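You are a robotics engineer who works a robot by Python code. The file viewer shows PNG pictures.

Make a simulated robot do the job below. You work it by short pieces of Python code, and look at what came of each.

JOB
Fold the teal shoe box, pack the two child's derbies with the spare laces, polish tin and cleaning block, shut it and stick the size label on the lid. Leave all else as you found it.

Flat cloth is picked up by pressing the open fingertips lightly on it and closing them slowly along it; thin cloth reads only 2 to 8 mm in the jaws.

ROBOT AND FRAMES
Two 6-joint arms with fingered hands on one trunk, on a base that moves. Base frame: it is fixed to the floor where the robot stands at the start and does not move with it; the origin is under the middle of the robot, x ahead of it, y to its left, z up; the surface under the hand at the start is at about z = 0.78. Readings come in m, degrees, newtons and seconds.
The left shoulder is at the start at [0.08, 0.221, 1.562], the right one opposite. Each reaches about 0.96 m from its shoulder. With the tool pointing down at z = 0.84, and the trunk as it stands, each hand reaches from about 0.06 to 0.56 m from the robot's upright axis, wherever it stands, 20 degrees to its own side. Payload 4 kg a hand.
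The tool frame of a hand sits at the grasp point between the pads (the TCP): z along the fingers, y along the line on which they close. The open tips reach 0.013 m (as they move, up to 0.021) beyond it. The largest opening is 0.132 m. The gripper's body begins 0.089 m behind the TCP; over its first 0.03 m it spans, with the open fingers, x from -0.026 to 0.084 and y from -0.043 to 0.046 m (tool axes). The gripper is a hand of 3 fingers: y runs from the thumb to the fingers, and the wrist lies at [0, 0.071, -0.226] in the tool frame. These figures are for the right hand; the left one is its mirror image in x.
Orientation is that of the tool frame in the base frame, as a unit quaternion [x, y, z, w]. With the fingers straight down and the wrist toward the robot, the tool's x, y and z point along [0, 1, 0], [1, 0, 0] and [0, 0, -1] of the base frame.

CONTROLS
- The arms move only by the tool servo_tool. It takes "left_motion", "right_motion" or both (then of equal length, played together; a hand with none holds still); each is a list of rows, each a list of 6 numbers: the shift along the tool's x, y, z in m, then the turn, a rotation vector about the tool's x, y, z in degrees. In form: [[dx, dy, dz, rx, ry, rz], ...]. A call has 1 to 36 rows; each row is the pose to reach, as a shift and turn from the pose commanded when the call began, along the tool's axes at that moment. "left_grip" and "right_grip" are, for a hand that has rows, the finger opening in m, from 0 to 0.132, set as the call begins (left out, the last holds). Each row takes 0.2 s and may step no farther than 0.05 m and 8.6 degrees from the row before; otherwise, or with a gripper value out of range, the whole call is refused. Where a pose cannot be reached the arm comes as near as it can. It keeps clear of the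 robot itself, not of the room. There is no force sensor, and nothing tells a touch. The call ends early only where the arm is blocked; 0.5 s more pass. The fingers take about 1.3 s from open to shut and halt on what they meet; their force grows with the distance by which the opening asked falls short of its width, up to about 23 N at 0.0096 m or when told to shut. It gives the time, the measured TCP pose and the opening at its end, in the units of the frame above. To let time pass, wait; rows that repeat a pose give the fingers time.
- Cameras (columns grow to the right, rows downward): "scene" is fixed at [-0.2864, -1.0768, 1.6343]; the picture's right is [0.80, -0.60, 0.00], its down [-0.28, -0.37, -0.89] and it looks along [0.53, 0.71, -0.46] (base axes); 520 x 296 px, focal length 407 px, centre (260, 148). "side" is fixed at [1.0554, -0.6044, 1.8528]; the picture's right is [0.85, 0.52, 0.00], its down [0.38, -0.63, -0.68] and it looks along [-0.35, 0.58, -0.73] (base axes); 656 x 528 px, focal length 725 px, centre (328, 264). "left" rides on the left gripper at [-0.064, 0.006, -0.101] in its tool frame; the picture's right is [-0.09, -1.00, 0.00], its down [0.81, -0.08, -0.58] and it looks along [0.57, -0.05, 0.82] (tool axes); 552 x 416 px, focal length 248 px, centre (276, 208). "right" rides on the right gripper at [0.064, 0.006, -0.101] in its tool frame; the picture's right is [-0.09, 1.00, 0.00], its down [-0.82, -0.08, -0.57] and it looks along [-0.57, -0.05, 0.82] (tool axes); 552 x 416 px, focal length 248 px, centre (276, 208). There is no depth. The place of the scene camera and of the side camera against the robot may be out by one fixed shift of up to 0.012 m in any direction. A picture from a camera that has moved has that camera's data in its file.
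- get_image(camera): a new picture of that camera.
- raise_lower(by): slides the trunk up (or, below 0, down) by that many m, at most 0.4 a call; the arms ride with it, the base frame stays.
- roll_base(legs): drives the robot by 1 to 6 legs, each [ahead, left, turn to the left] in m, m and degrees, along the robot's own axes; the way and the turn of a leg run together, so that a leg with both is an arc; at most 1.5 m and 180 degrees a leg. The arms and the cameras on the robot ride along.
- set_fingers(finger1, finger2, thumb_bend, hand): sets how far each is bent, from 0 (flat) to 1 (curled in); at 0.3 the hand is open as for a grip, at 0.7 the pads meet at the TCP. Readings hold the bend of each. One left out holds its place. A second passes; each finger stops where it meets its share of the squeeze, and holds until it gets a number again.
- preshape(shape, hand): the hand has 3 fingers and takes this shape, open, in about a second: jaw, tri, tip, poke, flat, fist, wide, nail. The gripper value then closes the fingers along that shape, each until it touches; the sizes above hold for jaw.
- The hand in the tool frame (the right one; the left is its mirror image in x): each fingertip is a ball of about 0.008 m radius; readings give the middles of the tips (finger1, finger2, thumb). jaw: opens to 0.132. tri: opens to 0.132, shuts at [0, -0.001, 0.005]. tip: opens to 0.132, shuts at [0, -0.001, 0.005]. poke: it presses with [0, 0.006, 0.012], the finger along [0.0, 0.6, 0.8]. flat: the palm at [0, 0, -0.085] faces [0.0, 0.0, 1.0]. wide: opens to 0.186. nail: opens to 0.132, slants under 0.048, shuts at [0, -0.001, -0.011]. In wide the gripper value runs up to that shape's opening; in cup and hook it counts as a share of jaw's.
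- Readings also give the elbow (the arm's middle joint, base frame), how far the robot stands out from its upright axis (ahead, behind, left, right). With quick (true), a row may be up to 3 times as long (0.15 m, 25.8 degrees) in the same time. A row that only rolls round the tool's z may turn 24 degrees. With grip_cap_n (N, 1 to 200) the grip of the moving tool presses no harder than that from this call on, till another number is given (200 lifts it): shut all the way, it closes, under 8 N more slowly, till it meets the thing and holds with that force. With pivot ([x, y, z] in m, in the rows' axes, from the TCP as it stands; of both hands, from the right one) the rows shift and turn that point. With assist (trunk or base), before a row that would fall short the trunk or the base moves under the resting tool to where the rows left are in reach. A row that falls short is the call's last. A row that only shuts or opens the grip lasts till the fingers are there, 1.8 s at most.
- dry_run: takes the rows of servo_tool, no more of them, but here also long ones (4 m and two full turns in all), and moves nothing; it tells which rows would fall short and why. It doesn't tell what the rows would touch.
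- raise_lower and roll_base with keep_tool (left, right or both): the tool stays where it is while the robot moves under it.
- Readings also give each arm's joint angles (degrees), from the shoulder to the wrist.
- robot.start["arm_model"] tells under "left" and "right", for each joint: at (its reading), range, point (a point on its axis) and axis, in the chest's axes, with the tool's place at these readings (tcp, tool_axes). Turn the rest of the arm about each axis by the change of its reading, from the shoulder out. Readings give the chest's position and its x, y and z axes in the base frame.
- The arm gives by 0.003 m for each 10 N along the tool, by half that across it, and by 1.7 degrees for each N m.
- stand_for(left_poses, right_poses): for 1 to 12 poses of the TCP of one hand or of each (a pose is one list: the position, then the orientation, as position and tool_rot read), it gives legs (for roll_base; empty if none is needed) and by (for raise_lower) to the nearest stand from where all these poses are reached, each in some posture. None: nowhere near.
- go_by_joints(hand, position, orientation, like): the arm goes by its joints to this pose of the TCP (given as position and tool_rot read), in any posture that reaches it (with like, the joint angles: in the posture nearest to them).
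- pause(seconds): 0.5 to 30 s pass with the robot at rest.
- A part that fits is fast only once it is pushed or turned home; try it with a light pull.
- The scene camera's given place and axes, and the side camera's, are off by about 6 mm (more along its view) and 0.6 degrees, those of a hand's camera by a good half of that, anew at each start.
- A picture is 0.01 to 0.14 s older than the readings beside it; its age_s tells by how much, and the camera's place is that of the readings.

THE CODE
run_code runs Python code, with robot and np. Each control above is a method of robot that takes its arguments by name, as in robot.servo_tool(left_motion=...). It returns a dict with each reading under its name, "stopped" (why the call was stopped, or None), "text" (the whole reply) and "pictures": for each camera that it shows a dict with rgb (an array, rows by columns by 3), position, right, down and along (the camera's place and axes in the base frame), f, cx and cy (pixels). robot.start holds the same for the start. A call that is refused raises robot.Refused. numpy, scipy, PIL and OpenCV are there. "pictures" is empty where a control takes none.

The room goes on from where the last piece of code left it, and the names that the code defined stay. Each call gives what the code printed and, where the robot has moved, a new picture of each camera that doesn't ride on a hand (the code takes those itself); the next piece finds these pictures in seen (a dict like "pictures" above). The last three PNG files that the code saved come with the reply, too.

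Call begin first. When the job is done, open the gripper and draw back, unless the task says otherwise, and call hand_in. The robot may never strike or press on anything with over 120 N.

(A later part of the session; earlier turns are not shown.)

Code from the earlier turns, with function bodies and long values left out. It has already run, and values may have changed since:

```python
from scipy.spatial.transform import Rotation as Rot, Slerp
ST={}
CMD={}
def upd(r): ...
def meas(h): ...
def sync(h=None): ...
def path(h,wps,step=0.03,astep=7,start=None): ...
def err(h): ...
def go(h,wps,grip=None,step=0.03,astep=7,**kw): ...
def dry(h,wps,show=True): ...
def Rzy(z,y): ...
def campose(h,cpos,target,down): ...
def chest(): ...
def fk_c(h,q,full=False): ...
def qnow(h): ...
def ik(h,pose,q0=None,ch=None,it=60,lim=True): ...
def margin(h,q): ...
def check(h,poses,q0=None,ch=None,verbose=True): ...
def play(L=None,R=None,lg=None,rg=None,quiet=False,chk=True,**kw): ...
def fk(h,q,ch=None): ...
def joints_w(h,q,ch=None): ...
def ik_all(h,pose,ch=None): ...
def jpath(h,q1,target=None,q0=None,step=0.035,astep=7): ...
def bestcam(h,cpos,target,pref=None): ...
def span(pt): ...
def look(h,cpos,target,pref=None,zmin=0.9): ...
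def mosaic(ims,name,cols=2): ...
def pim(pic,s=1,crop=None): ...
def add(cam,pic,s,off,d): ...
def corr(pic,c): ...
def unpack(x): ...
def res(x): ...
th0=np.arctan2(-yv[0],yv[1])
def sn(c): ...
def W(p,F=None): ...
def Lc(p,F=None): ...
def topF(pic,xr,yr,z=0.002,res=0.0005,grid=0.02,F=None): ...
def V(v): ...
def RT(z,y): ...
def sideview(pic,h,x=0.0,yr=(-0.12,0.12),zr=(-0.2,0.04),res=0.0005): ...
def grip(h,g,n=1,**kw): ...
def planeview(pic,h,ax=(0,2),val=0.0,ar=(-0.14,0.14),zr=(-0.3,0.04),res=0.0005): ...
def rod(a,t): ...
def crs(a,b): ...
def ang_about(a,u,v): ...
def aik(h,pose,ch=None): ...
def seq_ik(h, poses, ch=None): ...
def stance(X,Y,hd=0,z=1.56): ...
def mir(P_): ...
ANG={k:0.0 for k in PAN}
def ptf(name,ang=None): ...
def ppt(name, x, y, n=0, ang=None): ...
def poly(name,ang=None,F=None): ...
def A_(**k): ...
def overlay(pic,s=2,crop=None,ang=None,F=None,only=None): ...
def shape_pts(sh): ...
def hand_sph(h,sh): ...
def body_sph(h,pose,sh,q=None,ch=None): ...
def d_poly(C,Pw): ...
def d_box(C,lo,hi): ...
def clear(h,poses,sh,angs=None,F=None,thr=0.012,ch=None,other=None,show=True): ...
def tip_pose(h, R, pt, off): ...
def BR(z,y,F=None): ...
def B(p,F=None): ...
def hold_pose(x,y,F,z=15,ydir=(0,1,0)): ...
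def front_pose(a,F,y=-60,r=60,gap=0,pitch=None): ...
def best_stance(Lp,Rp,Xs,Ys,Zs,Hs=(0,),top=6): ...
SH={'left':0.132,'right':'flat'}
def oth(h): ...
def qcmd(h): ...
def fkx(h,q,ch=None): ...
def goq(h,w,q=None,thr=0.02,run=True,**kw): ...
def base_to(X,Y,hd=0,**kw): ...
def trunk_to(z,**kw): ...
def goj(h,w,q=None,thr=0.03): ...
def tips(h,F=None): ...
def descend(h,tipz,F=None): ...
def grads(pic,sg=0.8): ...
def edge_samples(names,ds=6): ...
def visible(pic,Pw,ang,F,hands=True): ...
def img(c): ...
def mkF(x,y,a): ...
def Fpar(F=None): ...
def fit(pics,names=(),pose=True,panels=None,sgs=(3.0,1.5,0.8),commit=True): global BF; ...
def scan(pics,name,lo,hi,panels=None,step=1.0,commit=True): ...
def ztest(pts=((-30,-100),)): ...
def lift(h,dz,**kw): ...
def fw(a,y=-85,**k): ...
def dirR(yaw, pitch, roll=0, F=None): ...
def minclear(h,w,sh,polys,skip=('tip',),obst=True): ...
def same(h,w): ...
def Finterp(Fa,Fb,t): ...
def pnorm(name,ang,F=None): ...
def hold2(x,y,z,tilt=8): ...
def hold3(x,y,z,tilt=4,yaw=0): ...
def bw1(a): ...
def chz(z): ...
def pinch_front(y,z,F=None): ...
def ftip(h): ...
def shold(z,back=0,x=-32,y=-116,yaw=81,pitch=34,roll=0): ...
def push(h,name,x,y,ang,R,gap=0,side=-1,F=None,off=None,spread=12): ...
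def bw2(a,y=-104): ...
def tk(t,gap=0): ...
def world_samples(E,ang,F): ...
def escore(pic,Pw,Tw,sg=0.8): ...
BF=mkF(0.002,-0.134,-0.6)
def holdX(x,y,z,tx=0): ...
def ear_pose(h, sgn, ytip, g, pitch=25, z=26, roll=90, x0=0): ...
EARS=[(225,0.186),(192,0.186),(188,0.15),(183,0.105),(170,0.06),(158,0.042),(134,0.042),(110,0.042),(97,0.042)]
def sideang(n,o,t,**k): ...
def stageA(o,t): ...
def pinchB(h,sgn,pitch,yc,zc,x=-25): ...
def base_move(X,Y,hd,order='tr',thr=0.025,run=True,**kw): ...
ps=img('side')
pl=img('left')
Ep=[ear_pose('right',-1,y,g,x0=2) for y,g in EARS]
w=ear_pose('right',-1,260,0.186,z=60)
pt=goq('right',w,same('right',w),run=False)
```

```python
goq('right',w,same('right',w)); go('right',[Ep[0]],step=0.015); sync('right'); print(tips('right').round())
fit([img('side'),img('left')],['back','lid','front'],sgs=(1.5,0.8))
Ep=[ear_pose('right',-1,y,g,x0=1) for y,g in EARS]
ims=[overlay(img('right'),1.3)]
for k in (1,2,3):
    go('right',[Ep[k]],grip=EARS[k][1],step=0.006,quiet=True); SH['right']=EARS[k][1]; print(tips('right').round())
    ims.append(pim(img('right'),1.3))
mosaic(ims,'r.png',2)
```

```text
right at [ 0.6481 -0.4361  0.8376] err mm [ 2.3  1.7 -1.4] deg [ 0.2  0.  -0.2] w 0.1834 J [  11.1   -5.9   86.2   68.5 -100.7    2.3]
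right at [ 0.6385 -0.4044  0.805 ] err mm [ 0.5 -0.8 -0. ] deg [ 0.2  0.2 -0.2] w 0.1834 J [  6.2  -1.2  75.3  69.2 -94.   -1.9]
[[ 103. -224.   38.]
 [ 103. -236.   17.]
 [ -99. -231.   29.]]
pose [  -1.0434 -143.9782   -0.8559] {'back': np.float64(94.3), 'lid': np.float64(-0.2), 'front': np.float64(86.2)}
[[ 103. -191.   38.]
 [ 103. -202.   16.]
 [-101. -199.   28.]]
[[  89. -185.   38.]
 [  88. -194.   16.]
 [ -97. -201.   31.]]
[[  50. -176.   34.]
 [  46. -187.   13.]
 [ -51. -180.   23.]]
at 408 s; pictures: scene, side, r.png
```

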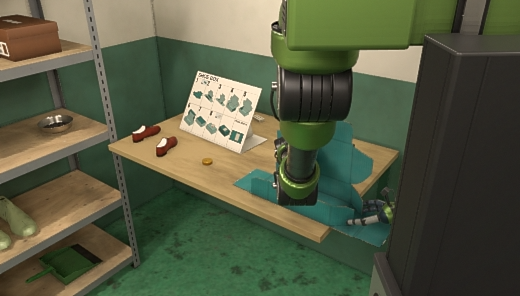

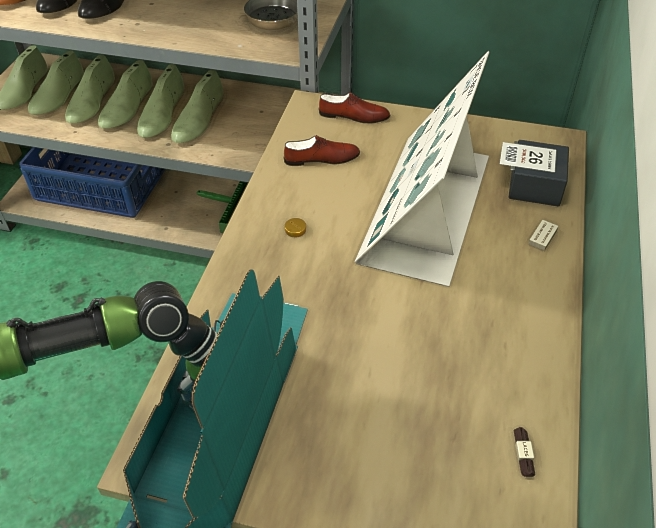

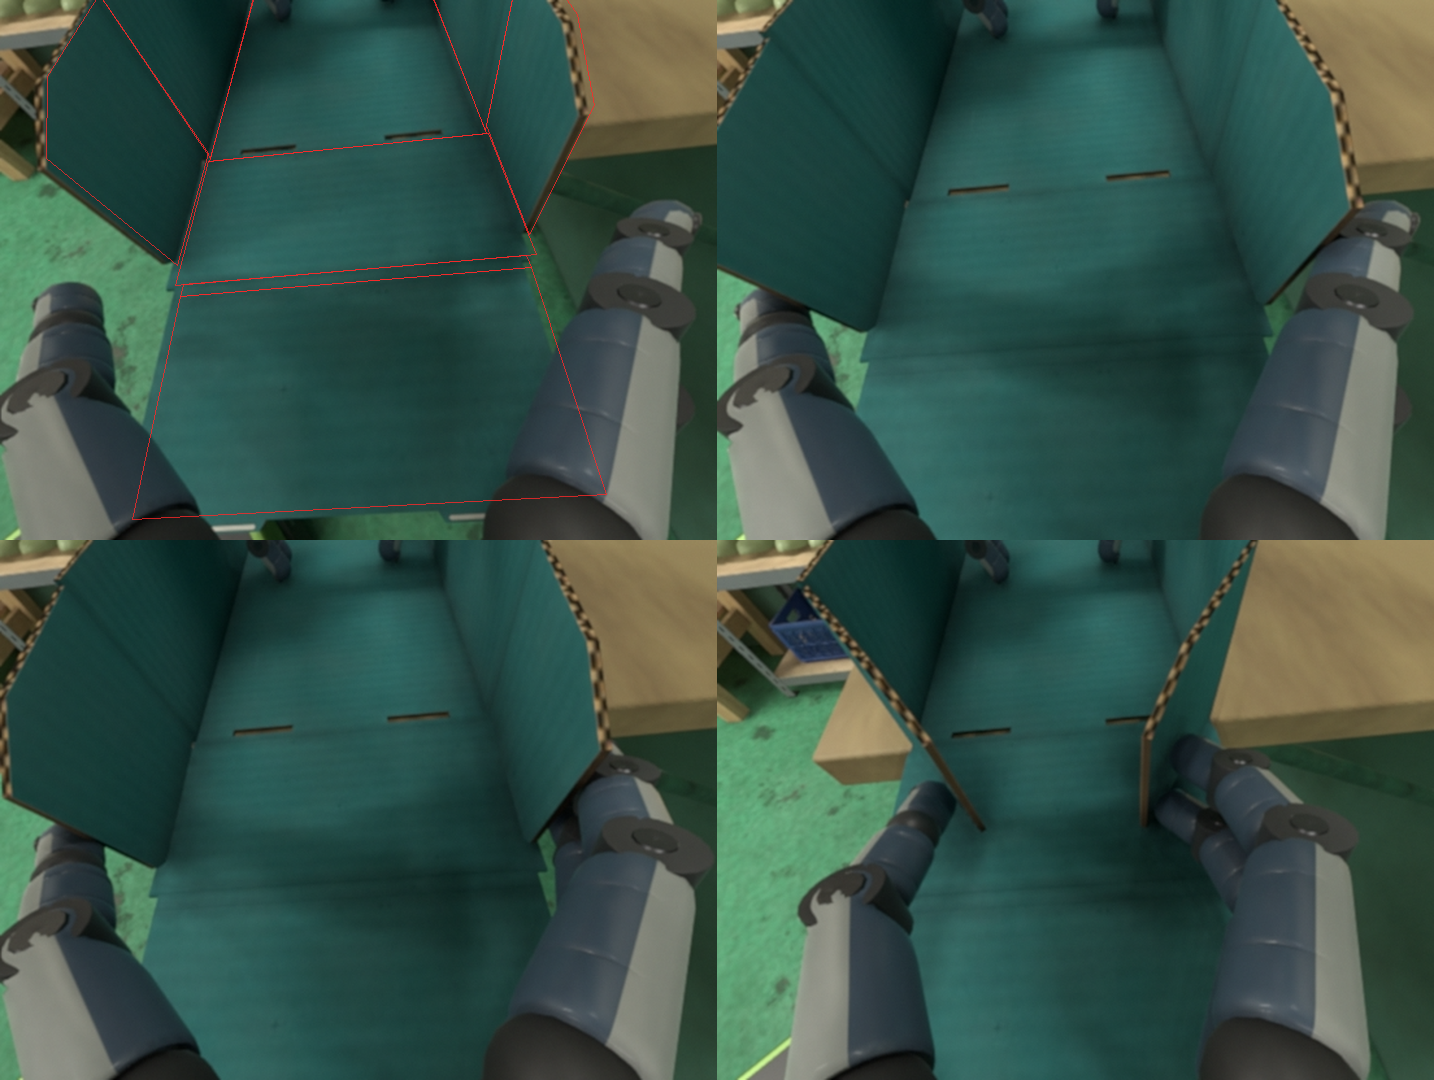

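```python
print(ST['right_width'],ST['right_bend']); ims=[]
for k in (4,5,6):
    go('right',[Ep[k]],grip=EARS[k][1],step=0.005,quiet=True); SH['right']=EARS[k][1]; upd(robot.pause(seconds=0.5)); print(ST['right_width'],tips('right').round())
    ims.append(pim(img('right'),1.3))
ims.append(pim(img('left'),1.3)); mosaic(ims,'r.png',2); print(err('left'))
```

```text
0.1042 [0.46, 0.48, 0.34]
0.0741 [[  45. -164.   36.]
 [  39. -175.   15.]
 [ -49. -170.   25.]]
0.0371 [[  25. -155.   36.]
 [  22. -164.   14.]
 [ -25. -160.   26.]]
0.0428 [[  30. -129.   36.]
 [  31. -140.   14.]
 [ -29. -136.   26.]]
(array([ 0.0012, -0.0004,  0.0048]), array([ 0.1371,  0.1836, -0.0691]))
at 414 s; pictures: scene, side, r.png
```

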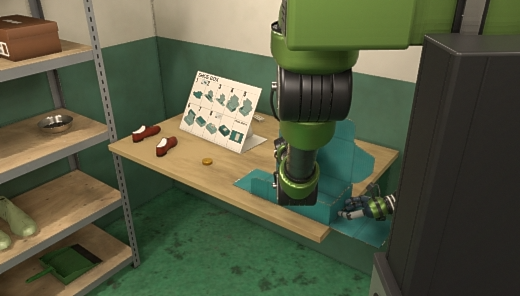

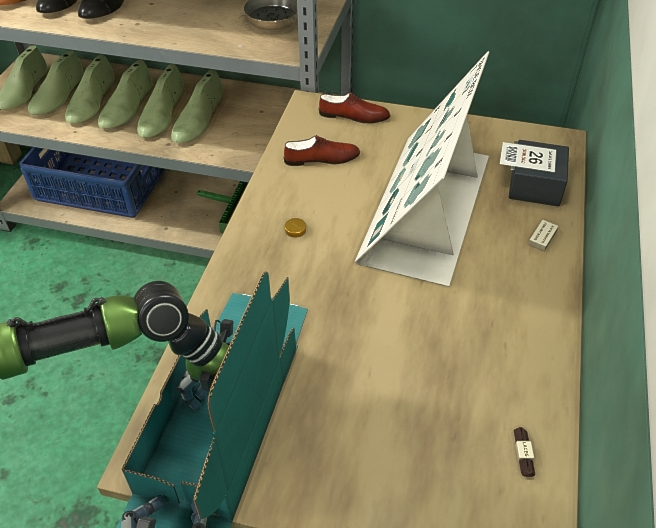

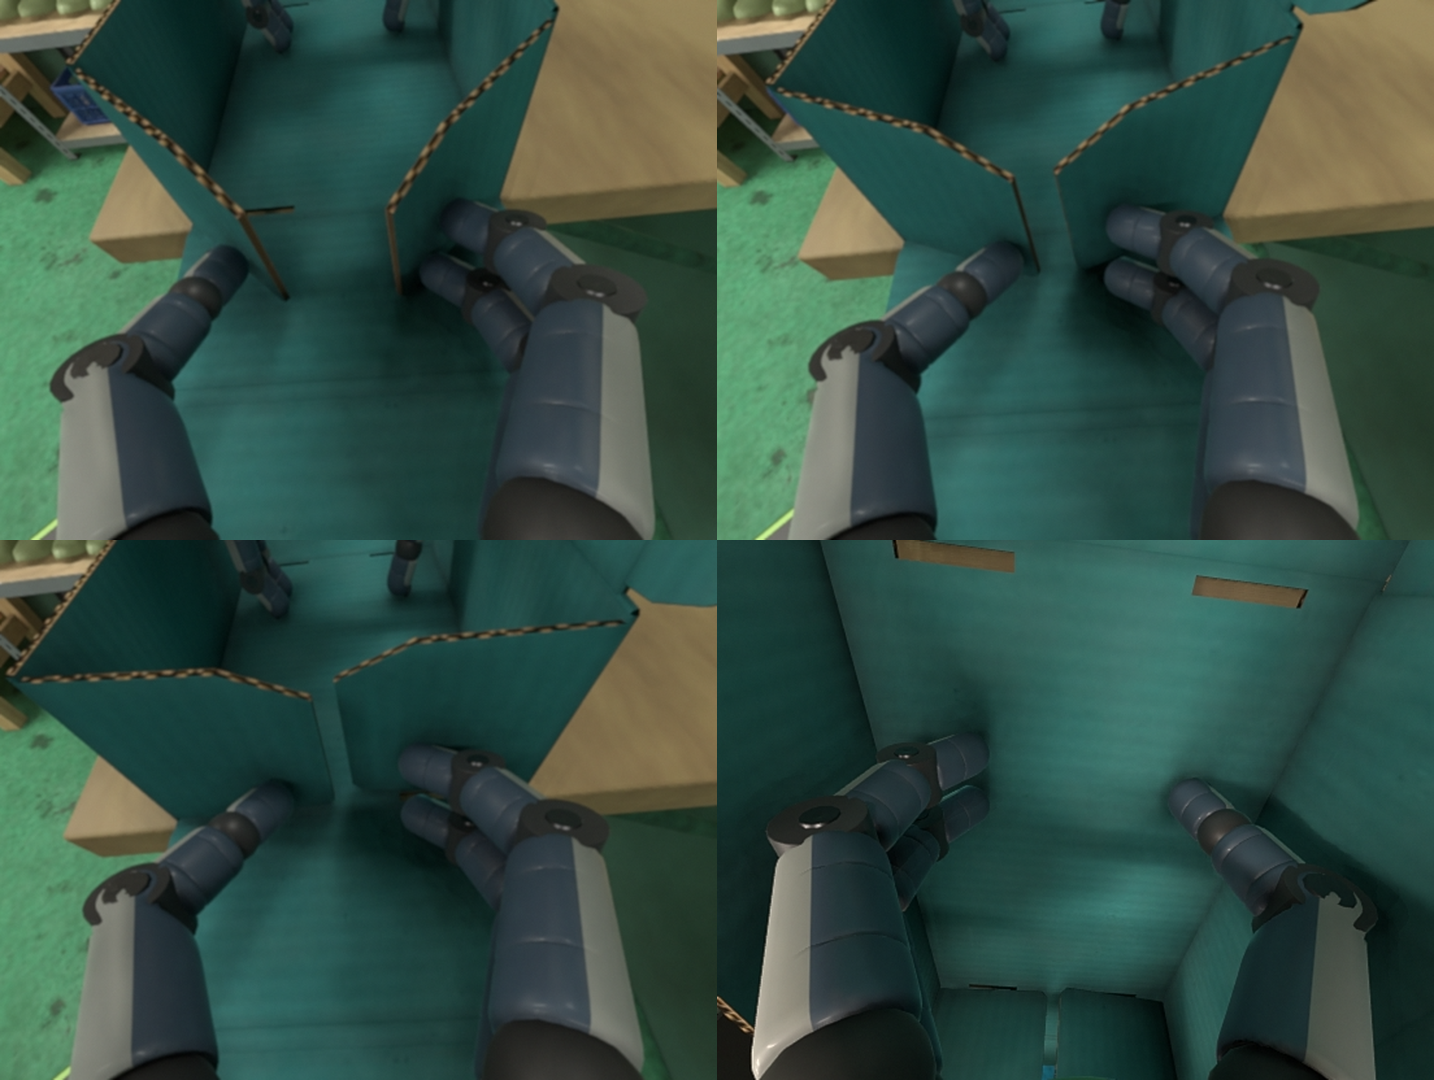

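```python
def ear2(sgn,ytip,dy=-6,z=26,x0=0,pitch=25,roll=90):
    return tip_pose('x',dirR(-90*sgn+dy,pitch,roll),B([x0,sgn*ytip,z]),[0,0,0.0045])
go('right',[ear2(-1,115),ear2(-1,95)],step=0.005); print(tips('right').round())
p1=img('right'); l1=img('left'); ANG.update(efR=125,ebR=125,front=90,back=90); fit([p1,l1,img('side')],['efR','ebR','front','back'],pose=False); a1=overlay(p1,1.3)
go('right',[ear2(-1,150),ear2(-1,200,z=35)],step=0.008)
p2=img('right'); l2=img('left'); ps=img('side')
scan([p2,l2,ps],'efR',60,120); scan([p2,l2,ps],'ebR',60,120); fit([p2,l2,ps],['efR','ebR','front','back','lid'])
mosaic([a1,overlay(p2,1.3),overlay(l2,1.3),overlay(ps,3,crop=(60,350,300,528))],'r.png')
```

```text
right at [ 0.6034 -0.2897  0.8095] err mm [ 0.5 -0.4 -0.4] deg [-0.1 -0.3  0.3] w 0.0412 J [ -9.1   7.9  65.5  74.1 -74.8   4. ]
[[  27.  -93.   36.]
 [  27. -103.   15.]
 [ -30.  -93.   26.]]
pose [  -1.0434 -143.9782   -0.8559] {'efR': np.float64(130.5), 'ebR': np.float64(128.0), 'front': np.float64(89.6), 'back': np.float64(90.0)}
right at [ 0.6313 -0.3896  0.8202] err mm [-0.9  0.5  1.3] deg [-0.2 -0.1  0.4] w 0.0417 J [  2.6  -4.1  81.2  71.1 -86.8   4.1]
efR [(87.0, 2.42), (114.0, 1.62)]
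ebR [(89.0, 2.29), (95.0, 2.23), (79.0, 1.77), (109.0, 1.77)]
pose [  -1.2806 -142.3284   -0.9898] {'efR': np.float64(84.4), 'ebR': np.float64(86.6), 'front': np.float64(86.1), 'back': np.float64(88.6), 'lid': np.float64(7.8)}
at 420 s; pictures: scene, side, r.png
```

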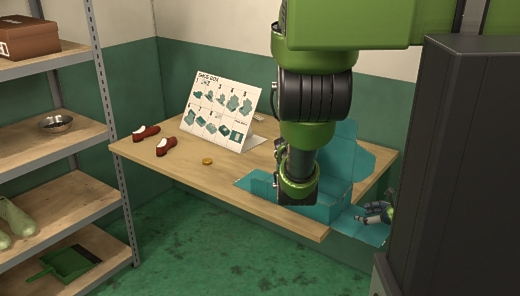

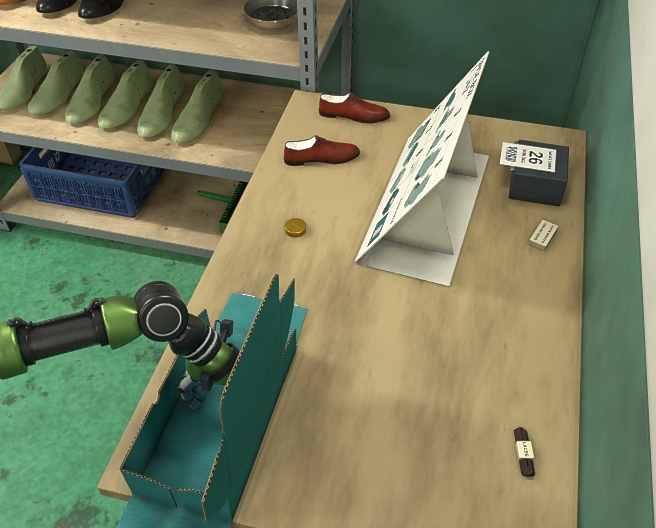

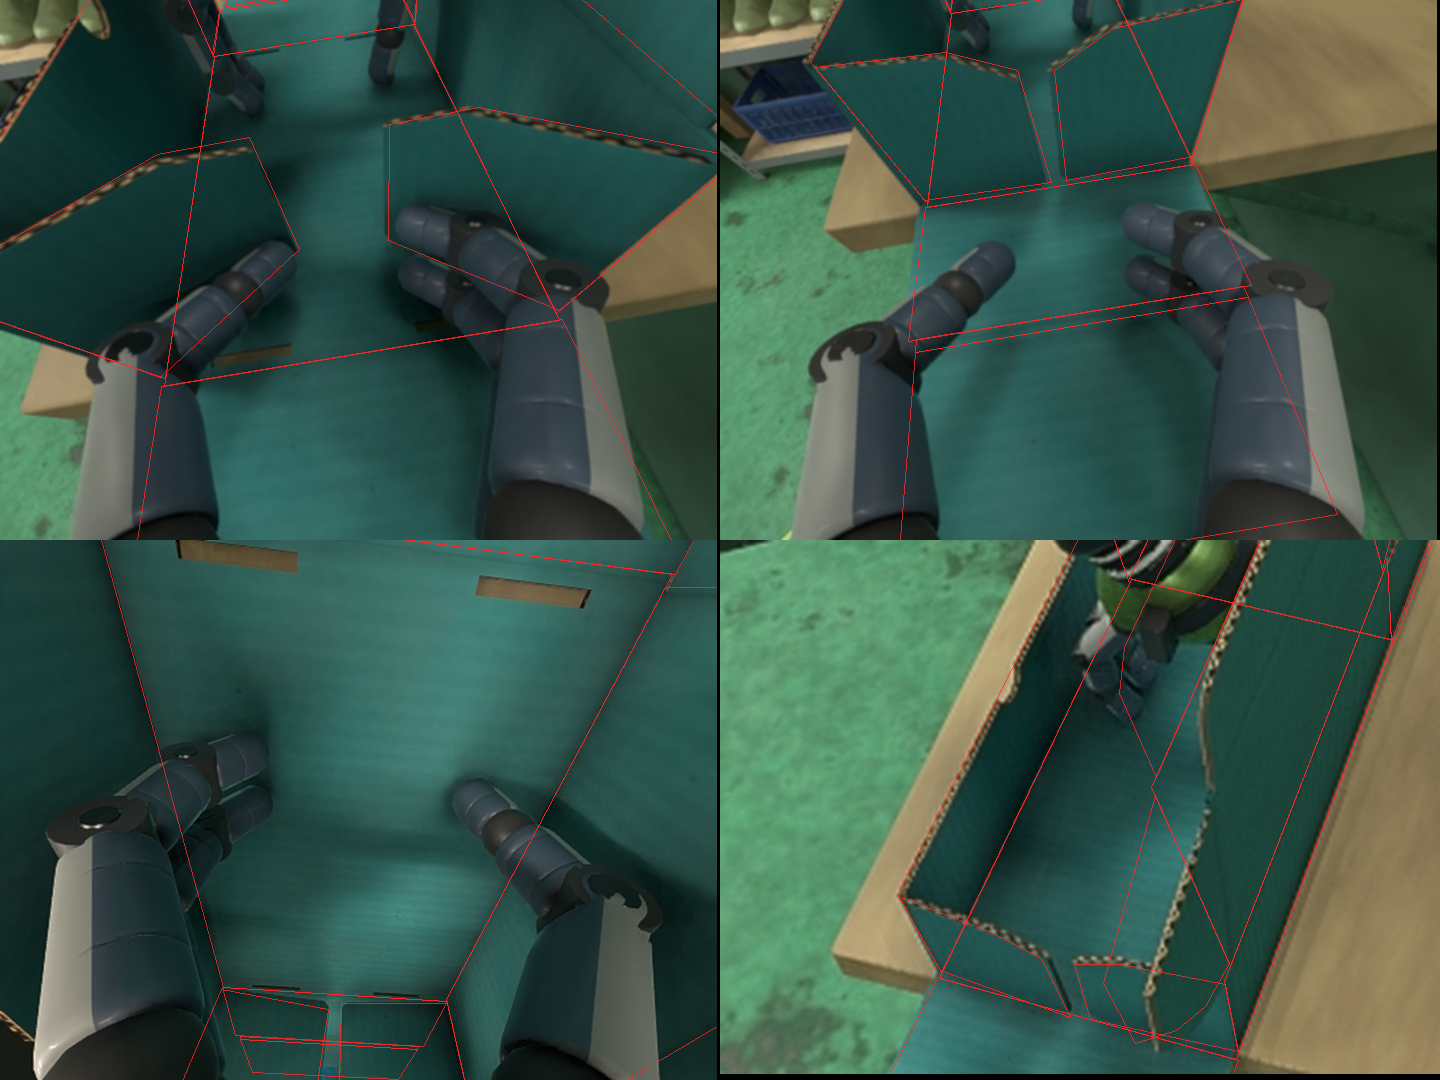

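```python
ANG['lid']=-2; fit([ps],['lid','back'],pose=False,sgs=(1.5,0.8))
go('right',[ear2(-1,270,z=70)],step=0.015,quiet=True)
upd(robot.preshape(shape='flat',hand='right')); SH['right']='flat'; print(ST['right_fingertips'])
def stageA(o,t,r=50,h='right',n='R',x=-12):
    sg=-1 if n=='R' else 1; tot=o+t; R=dirR(-90*sg,np.interp(tot,[0,40,110,200],[-14,-8,12,42]),0)
    return push(h,'in'+n,x,sg*(217+r),sideang(n,o,t),R)
SA=[(-12,0),(0,0),(5,4),(10,8),(17,14),(25,20),(35,27),(45,32),(58,32),(70,32),(80,32),(88,34)]
Ap=[stageA(*s) for s in SA]; pre=(Ap[0][0]+V([0,-0.07,-0.01]),Ap[0][1]); pre2=(pre[0]+V([0,0,0.12]),dirR(90,5,20))
pt=path('right',[pre2,pre,Ap[0]]); ok,_=check('right',pt+Ap); c=clear('right',pt,'flat',A_(outR=-3),other=(meas('left'),0.07),thr=0.015); r=dry('right',pt[::2]+Ap)
clear('right',Ap,'flat',[sideang('R',max(o,0),t) for o,t in SA],other=(meas('left'),0.07))
```

```text
pose [  -1.2806 -142.3284   -0.9898] {'lid': np.float64(-2.1), 'back': np.float64(89.2)}
[[0.0113, 0.0231, 0.0156], [-0.0121, 0.0233, 0.0154], [-0.0004, 0.0209, 0.0024]]
right bad [] qmin [ -15.  -18.   26.   20.  -98. -145.] qmax [ 28.   6. 102.  97. -53.  -1.] end [-15.  -4. 100.  20. -69. -39.]
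right near: 
every row is in reach
right fingertips at the last pose, as now bent (base frame): [[0.583, -0.305, 0.918], [0.606, -0.298, 0.918], [0.598, -0.315, 0.92]]
right near: inR-f1 -3@1, inR-f2 -3@1, inR-f1tip -1@3, inR-f2tip -1@3, inR-thtip 2@1, inR-th 9@1
at 423 s; pictures: scene, side
```

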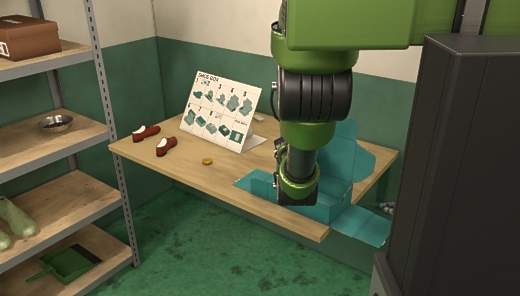

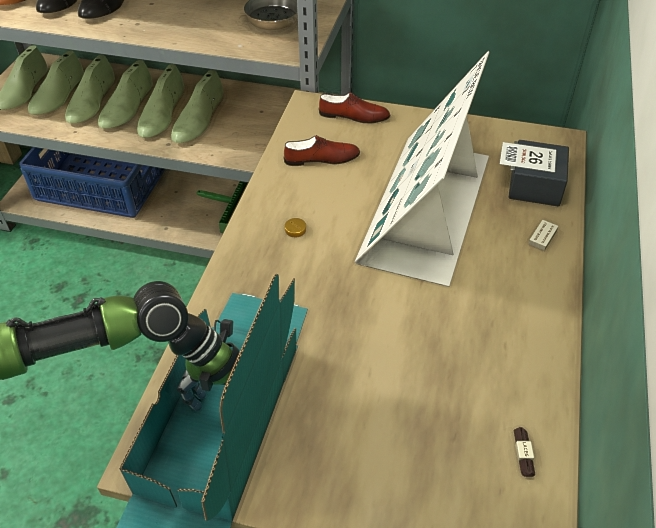

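```python
play(R=pt); sync('right'); print(tips('right').round())
play(R=path('right',Ap[1:9],step=0.012)); print('L',err('left'))
ANG.update(sideang('R',58,32)); ps=img('side'); pr_=img('right'); a=[overlay(pr_,1.3),overlay(ps,3,crop=(60,350,300,528))]
play(R=path('right',Ap[9:],step=0.01)); print('L',err('left'))
ANG.update(sideang('R',88,34)); ps=img('side'); pr_=img('right'); a+=[overlay(pr_,1.3),overlay(ps,3,crop=(60,350,300,528))]
mosaic(a,'r.png')
```

```text
right at [ 0.64   -0.4565  0.719 ] err mm [ 1.8  0.4 -0. ] deg [-0.2 -0.2  0.1] w 0.0001 J [  11.9    4.8   30.4   95.4  -53.5 -140.5]
[[ -23. -261.  -35.]
 [   1. -262.  -35.]
 [ -10. -276.  -42.]]
right at [ 0.6189 -0.3892  0.8884] err mm [ 0.4 -0.5  0.6] deg [-0.1 -0.1 -0.1] w 0.0001 J [ -4.5 -14.2 102.3  35.1 -60.  -56.8]
L (array([ 0.0004, -0.0004,  0.0046]), array([ 0.2976,  0.2066, -0.0007]))
right at [ 0.5992 -0.3241  0.8991] err mm [-0.3 -1.5 -1.8] deg [ 0.1  0.1 -0. ] w 0.0001 J [-14.9  -4.7 101.2  20.8 -69.1 -39. ]
L (array([ 0.0007, -0.0003,  0.0046]), array([0.2978, 0.2068, 0.1596]))
at 435 s; pictures: scene, side, r.png
```

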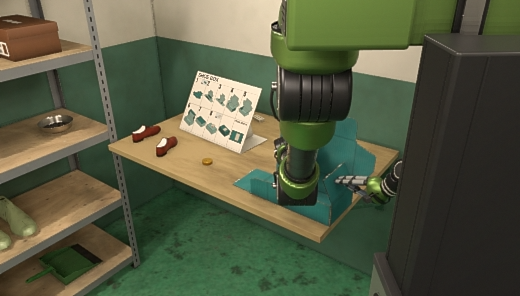

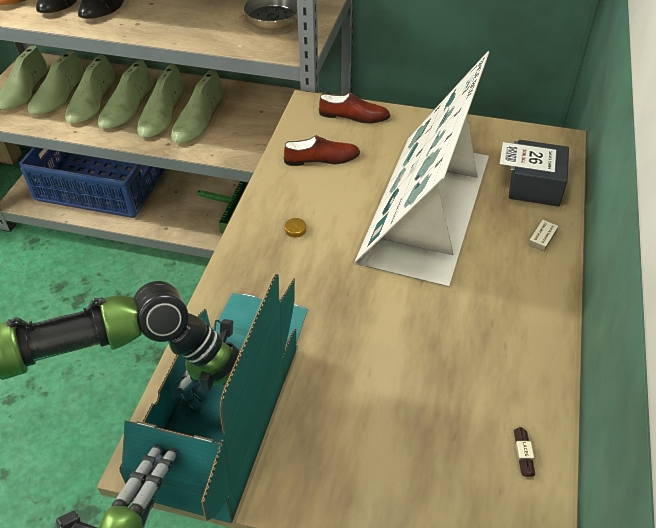

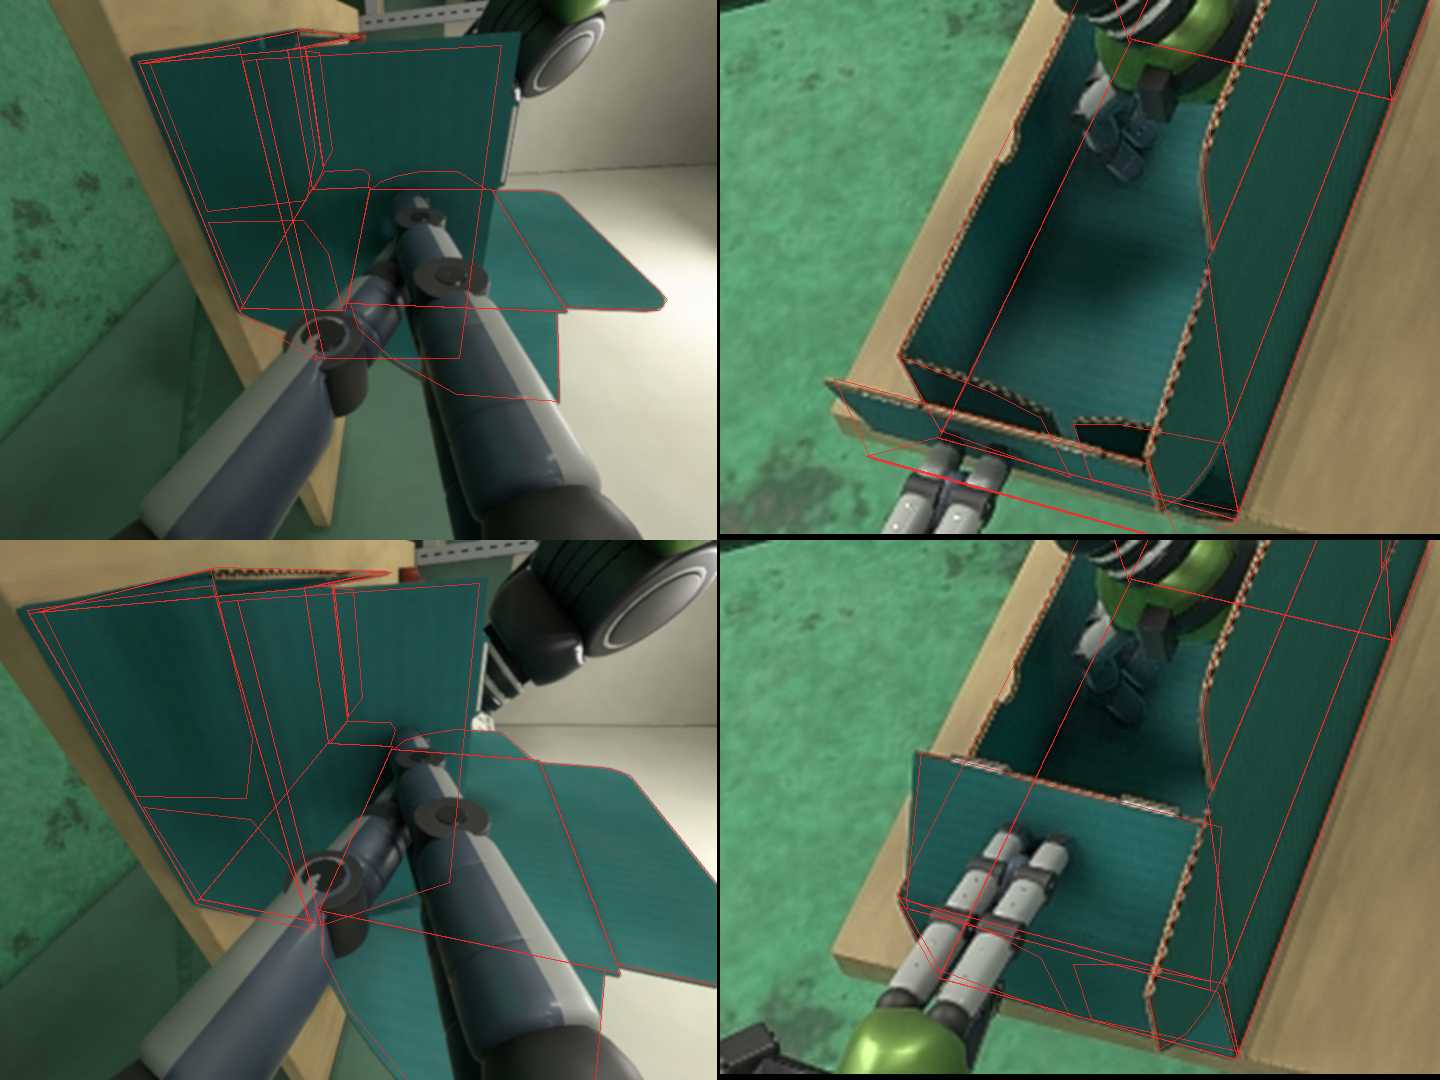

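```python
def stageA(o,t,r=48,h='right',n='R',x=-12):
    sg=-1 if n=='R' else 1; tot=o+t; R=dirR(-90*sg,np.interp(tot,[0,40,110,180,205],[-14,-8,12,42,58]),0)
    return push(h,'in'+n,x,sg*(217+r),sideang(n,o,t),R)
S2=[(90,t) for t in range(40,111,7)]; Ap2=[stageA(*s) for s in S2]
clear('right',Ap2,'flat',[sideang('R',o,t) for o,t in S2],other=(meas('left'),0.07))
a=[]
play(R=path('right',Ap2[:7],step=0.01)); print('L',err('left'))
ANG.update(sideang('R',*S2[6])); ps=img('side'); pr_=img('right'); a+=[overlay(pr_,1.3),overlay(ps,3,crop=(60,350,300,528))]
play(R=path('right',Ap2[7:],step=0.01)); print('L',err('left'))
ANG.update(sideang('R',*S2[-1])); ps=img('side'); pr_=img('right'); a+=[overlay(pr_,1.3),overlay(ps,3,crop=(60,350,300,528))]
mosaic(a,'r.png'); overlay(img('left'),2).save('l.png')
```

```text
right near: inR-f1tip -0@10, inR-f2tip -0@10, inR-f1 7@10, inR-f2 7@10, inR-th 7@10, inR-thtip 8@10
right at [ 0.5931 -0.2975  0.8789] err mm [-0.   0.2  1.4] deg [ 0.2 -0.   0.3] w 0.0001 J [-22.1   7.4  94.9   5.5 -92.  -28.6]
L (array([ 0.0008, -0.0002,  0.0046]), array([0.3664, 0.2988, 0.0909]))
right at [ 0.5927 -0.2967  0.8625] err mm [ 0.  -0.6  1.4] deg [0.4 0.  0.1] w 0.0001 J [ -25.5   15.9   85.7   -2.1 -105.5  -26.3]
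L (array([ 0.0005, -0.0003,  0.0044]), array([ 0.2976,  0.2066, -0.0007]))
at 438 s; pictures: scene, side, r.png, l.png
```

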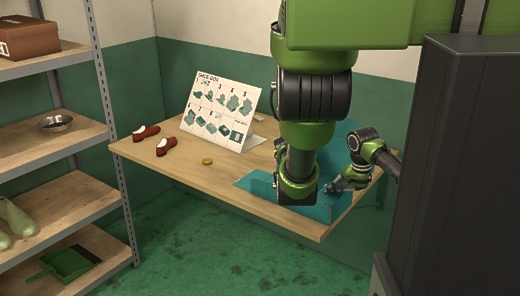

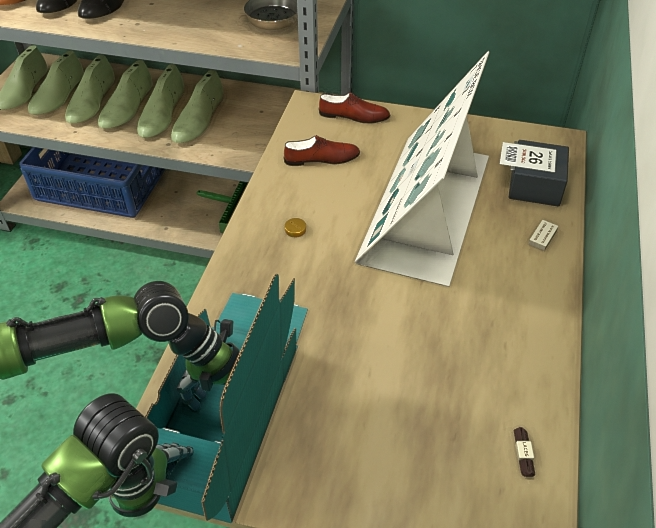

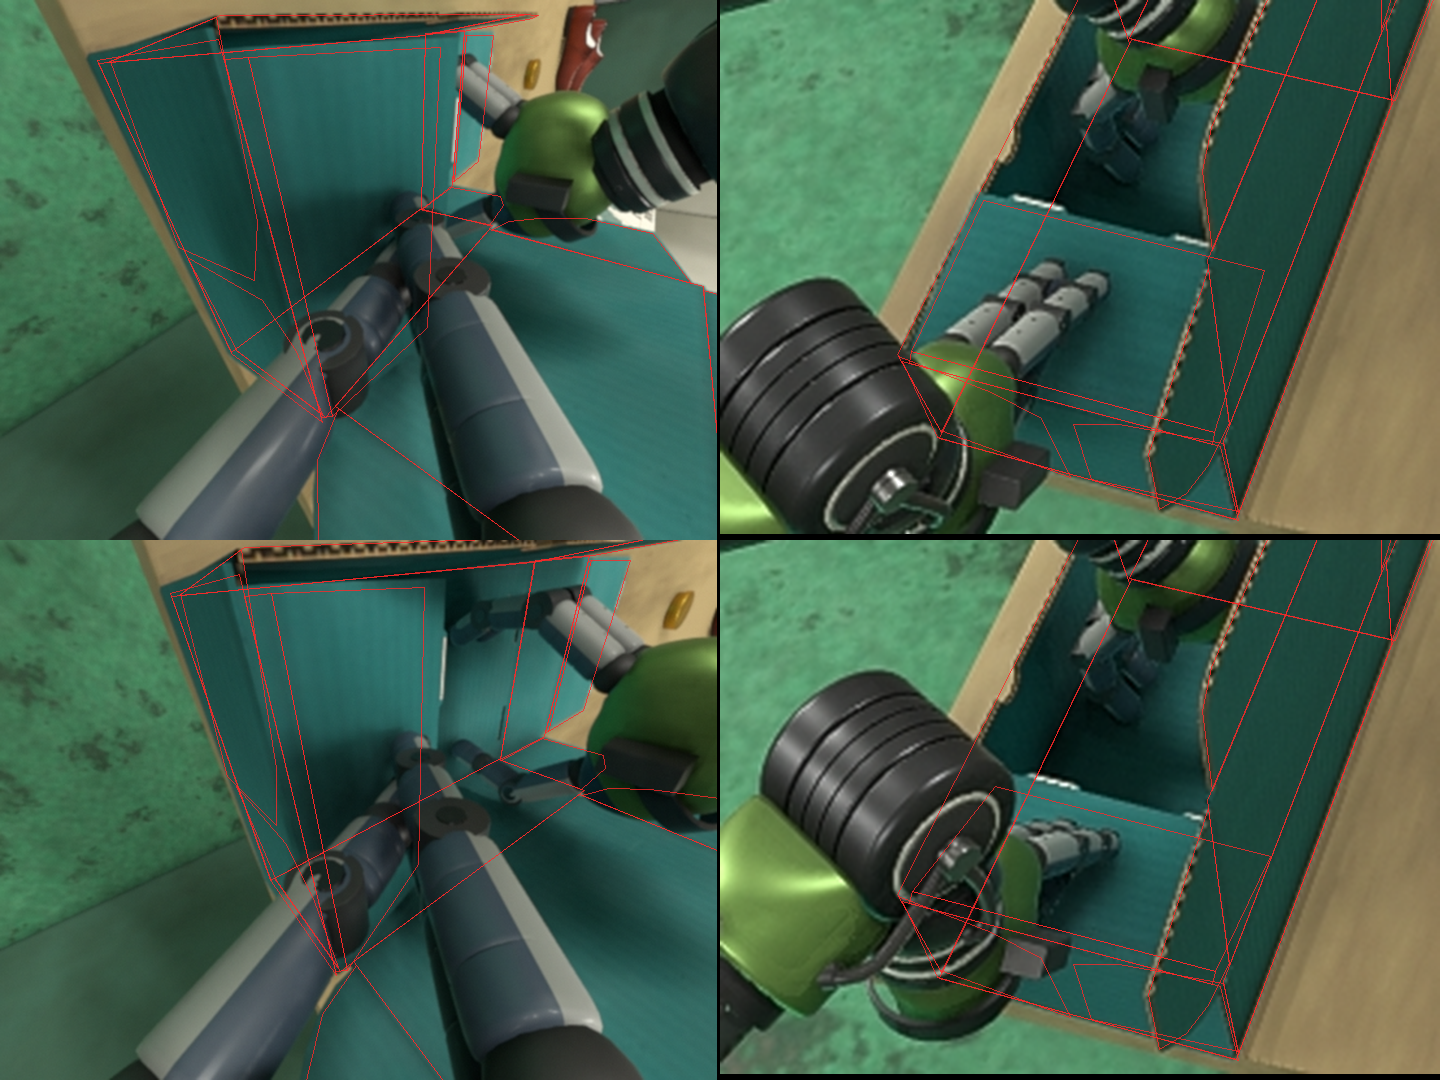

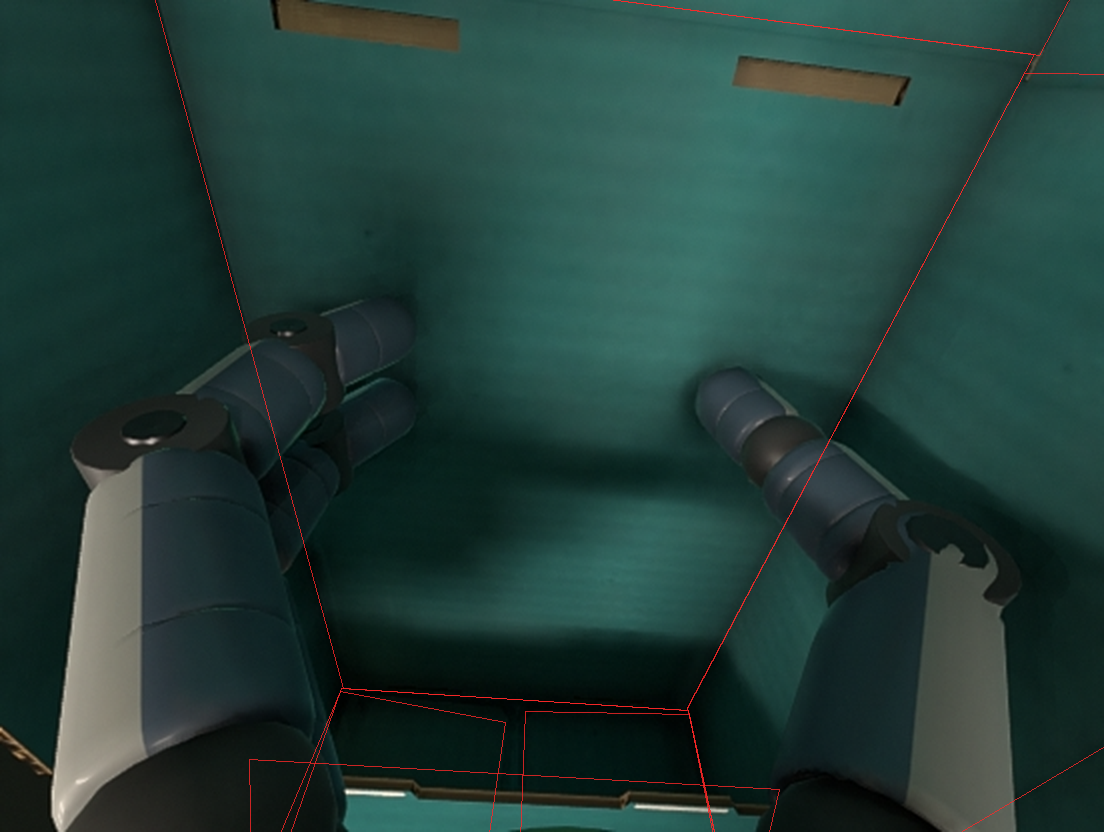

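```python
play(R=path('right',[stageA(90,t) for t in (100,85,70,55,40)]+[stageA(75,35),stageA(60,30),stageA(45,25)],step=0.012))
go('right',[(CMD['right'][0]+V([0,-0.04,0.02]),None)])
ps=img('side'); pr_=img('right'); pl=img('left'); psn=img('scene')
mosaic([pim(pr_,1.3),pim(ps,3,crop=(60,350,300,528)),pim(pl,1.3),pim(psn,5,crop=(270,140,414,248))],'r.png')
```

```text
right at [ 0.6275 -0.4208  0.8659] err mm [-0.1 -2.6  1.8] deg [0.1 0.1 0. ] w 0.0001 J [  2.1 -16.4  96.2  47.5 -55.8 -72.6]
right at [ 0.6401 -0.4562  0.8848] err mm [0.8 0.3 0.7] deg [-0.1  0.1  0. ] w 0.0001 J [  9.5 -20.1 102.4  48.1 -63.  -76.1]
at 444 s; pictures: scene, side, r.png
```

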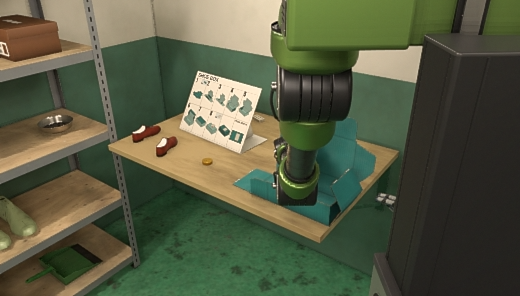

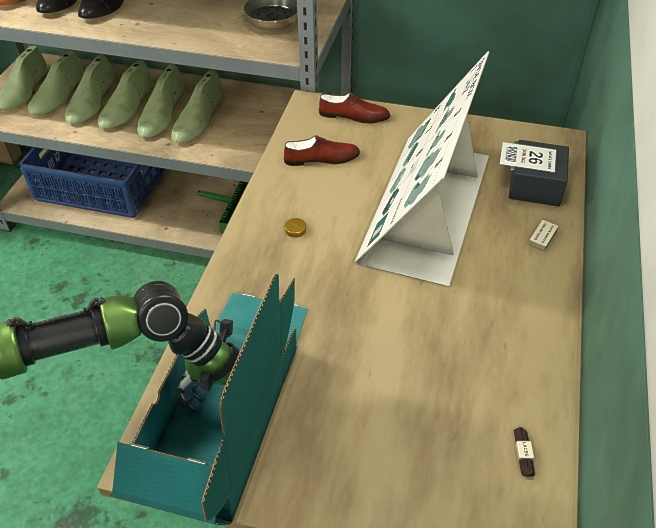

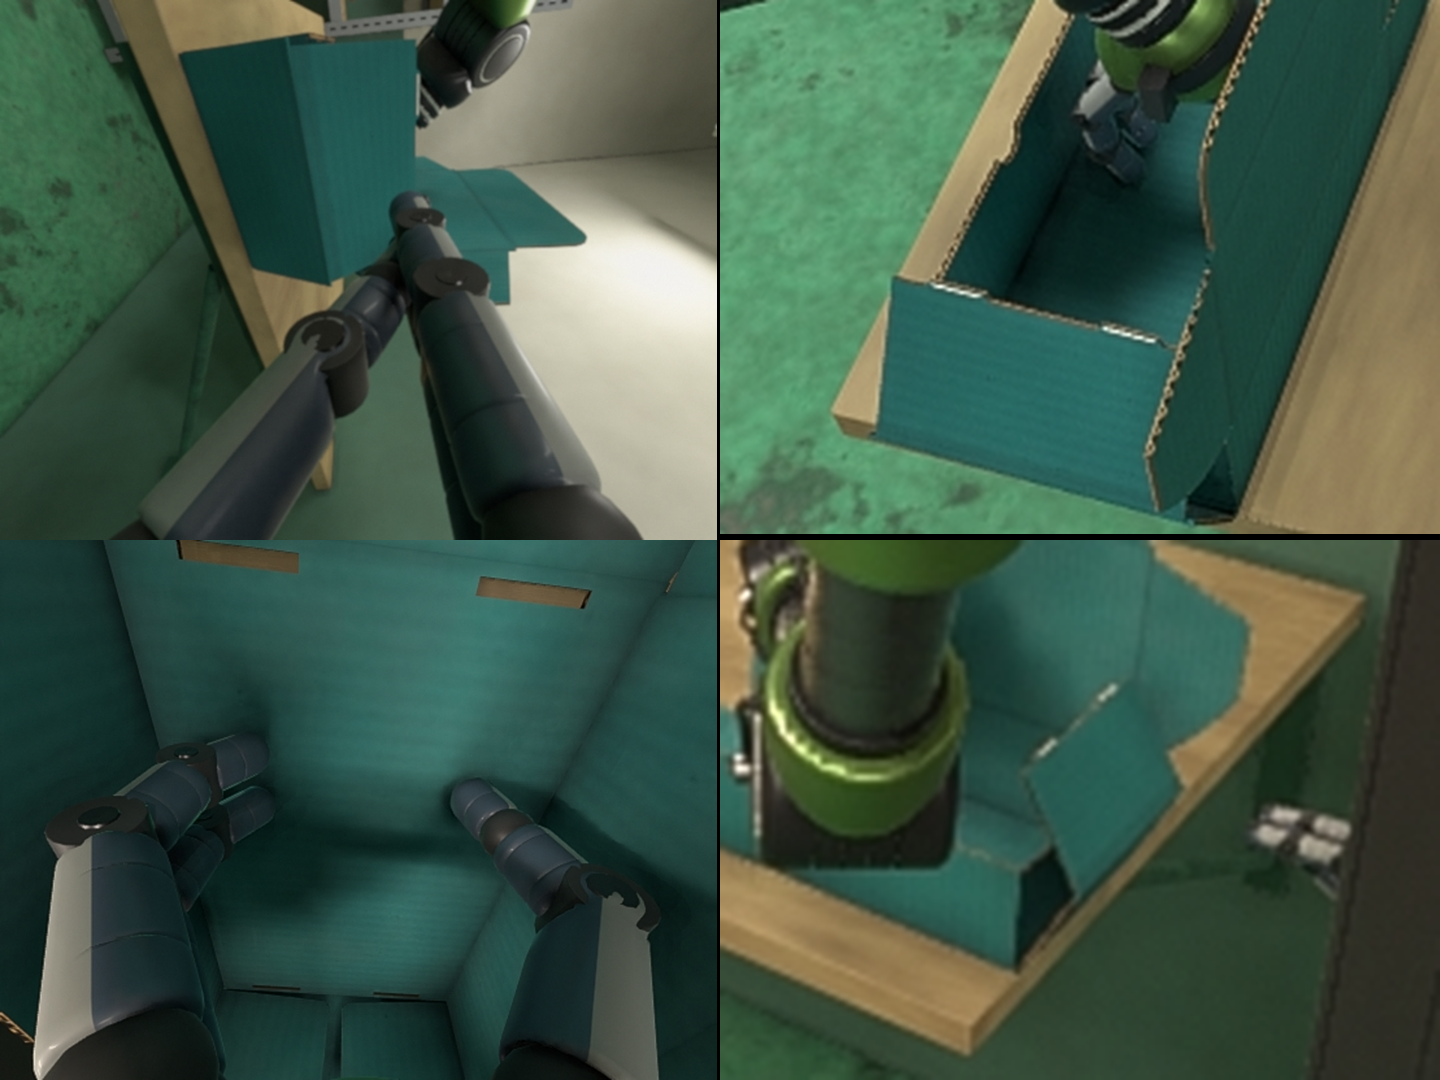

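```python
ANG.update(outR=55,spR=32,inR=32)
fit([ps,pr_,psn],['outR','spR','inR'],pose=False,panels=['outR','inR'])
fit([ps,pr_,pl],['front','back','efR','ebR'],pose=False,sgs=(1.2,0.8))
mosaic([overlay(pr_,1.3),overlay(ps,3,crop=(60,350,300,528))],'r.png')
def two_tip(h,pf,pt_,xdir):
    # pose and opening that put the finger tips' middle at pf and the thumb tip at pt_ (world points); xdir = tool x
    y=np.asarray(pf)-np.asarray(pt_); d=np.linalg.norm(y); y/=d; x=np.asarray(xdir,float); x=x-y*(x@y); x/=np.linalg.norm(x)
    R=Rot.from_matrix(np.c_[x,y,np.cross(x,y)]); return ((np.asarray(pf)+np.asarray(pt_))/2-R.apply([0,0,0.0045]),R), max(0,d-0.0168)
def stageB(o,t,ro,ri,go_=0,gi=0,h='right',n='R',x=-22):
    sg=-1 if n=='R' else 1; a=A_(**{'out'+n:o,'sp'+n:min(t*0.6,90),'in'+n:t-min(t*0.6,90)})
    pf=W(ppt('out'+n,x,sg*(128+ro),-9.5-go_,a),BF); pt_=W(ppt('in'+n,x,sg*(217+ri),-9.5-gi,a),BF)
    w,g=two_tip(h,pf,pt_,BF['R'].apply([-sg,0,0])); return w,g,a
SB=[(54,64,55,50,12,12),(54,64,55,50,0,3),(70,66,58,50,0,3),(88,68,58,48,0,0),(90,90,55,46,0,0),(90,110,52,46,0,0),(90,130,48,48,0,0),(90,150,42,48,0,0),(90,165,36,50,0,0),(90,180,32,51,0,0)]
Bs=[stageB(*s) for s in SB]
for s,(w,g,a) in zip(SB,Bs):
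    print(s[:2],(Lc(w[0],BF)*1000).round(),BF['R'].inv().apply(w[1].apply([0,0,1])).round(2),round(g,3),end=' '); clear('right',[w],g,a,other=(meas('left'),0.07),thr=0.008)
m,qs=seq_ik('right',[b[0] for b in Bs]); print(m,qs.round())
```

```text
pose [  -1.2806 -142.3284   -0.9898] {'outR': np.float64(63.6), 'spR': np.float64(16.4), 'inR': np.float64(44.2)}
pose [  -1.2806 -142.3284   -0.9898] {'front': np.float64(85.3), 'back': np.float64(89.2), 'efR': np.float64(95.1), 'ebR': np.float64(86.6)}
(54, 64) [ -22. -179.   81.] [ 0.    1.   -0.06] 0.079 right near: 
(54, 64) [ -22. -171.   82.] [ 0.    1.   -0.05] 0.068 right near: outR-f1tip -1@0, outR-f2tip -1@0, inR-thtip 4@0
(70, 66) [ -22. -146.   92.] [-0.    0.93 -0.36] 0.065 right near: outR-f1tip -1@0, outR-f2tip -1@0, inR-thtip 4@0
(88, 68) [ -22. -117.   91.] [-0.    0.74 -0.67] 0.061 right near: outR-f2tip -1@0, outR-f1tip -1@0, inR-thtip 1@0
(90, 90) [ -22. -110.   80.] [-0.    0.56 -0.83] 0.056 right near: outR-f2tip -1@0, outR-f1tip -1@0, inR-thtip 1@0, efR-f2tip 7@0, ebR-f1tip 7@0
(90, 110) [ -22. -109.   70.] [ 0.    0.4  -0.92] 0.05 right near: outR-f1tip -1@0, outR-f2tip -1@0, inR-thtip 0@0, efR-f2tip 7@0, ebR-f1tip 7@0, outR-f1 8@0, outR-f2 8@0
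(90, 130) [ -22. -109.   60.] [ 0.    0.21 -0.98] 0.043 right near: outR-f1tip -1@0, outR-f2tip -1@0, inR-thtip -0@0, efR-f2tip 6@0, ebR-f1tip 7@0, outR-f1 7@0, outR-f2 7@0, inR-th 8@0
(90, 150) [ -22. -114.   50.] [ 0.    0.09 -1.  ] 0.031 right near: outR-f2tip -2@0, outR-f1tip -2@0, inR-thtip -1@0, inR-th 6@0, efR-f2tip 6@0, outR-f2 6@0, outR-f1 6@0, ebR-f1tip 6@0, efR-f1tip 8@0
(90, 165) [ -22. -119.   42.] [ 0.    0.03 -1.  ] 0.021 right near: outR-f1tip -2@0, outR-f2tip -2@0, inR-thtip -2@0, inR-th 3@0, outR-f1 5@0, outR-f2 5@0, efR-f2tip 5@0, ebR-f1tip 6@0, efR-f1tip 7@0, efR-thtip 7@0
(90, 180) [ -22. -125.   37.] [ 0. -0. -1.] 0.008 right near: efR-thtip -6@0, inR-thtip -4@0, outR-f2tip -3@0, outR-f1tip -3@0, efR-th -2@0, inR-th 1@0, outR-thtip 2@0, inR-f2tip 3@0, inR-f1tip 3@0, outR-f1 4@0, outR-f2 4@0, efR-f2tip 4@0, ebR-f1tip 6@0, outR-th 7@0, efR-f1tip 7@0
17.00442899455436 [[ -7.  -2.  57. 146. -82.  35.]
 [ -8.  -0.  55. 147. -82.  34.]
 [-11.  -7.  79. 130. -54.  50.]
 [-16.  -4.  91.  91. -35.  87.]
 [-19.  -0.  93.  59. -37. 118.]
 [-22.   4.  92.  40. -43. 134.]
 [-24.   9.  88.  27. -52. 145.]
 [-25.  12.  85.  22. -57. 149.]
 [-26.  13.  83.  20. -59. 150.]
 [-26.  13.  82.  19. -60. 150.]]
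at 444 s; pictures: r.png
```

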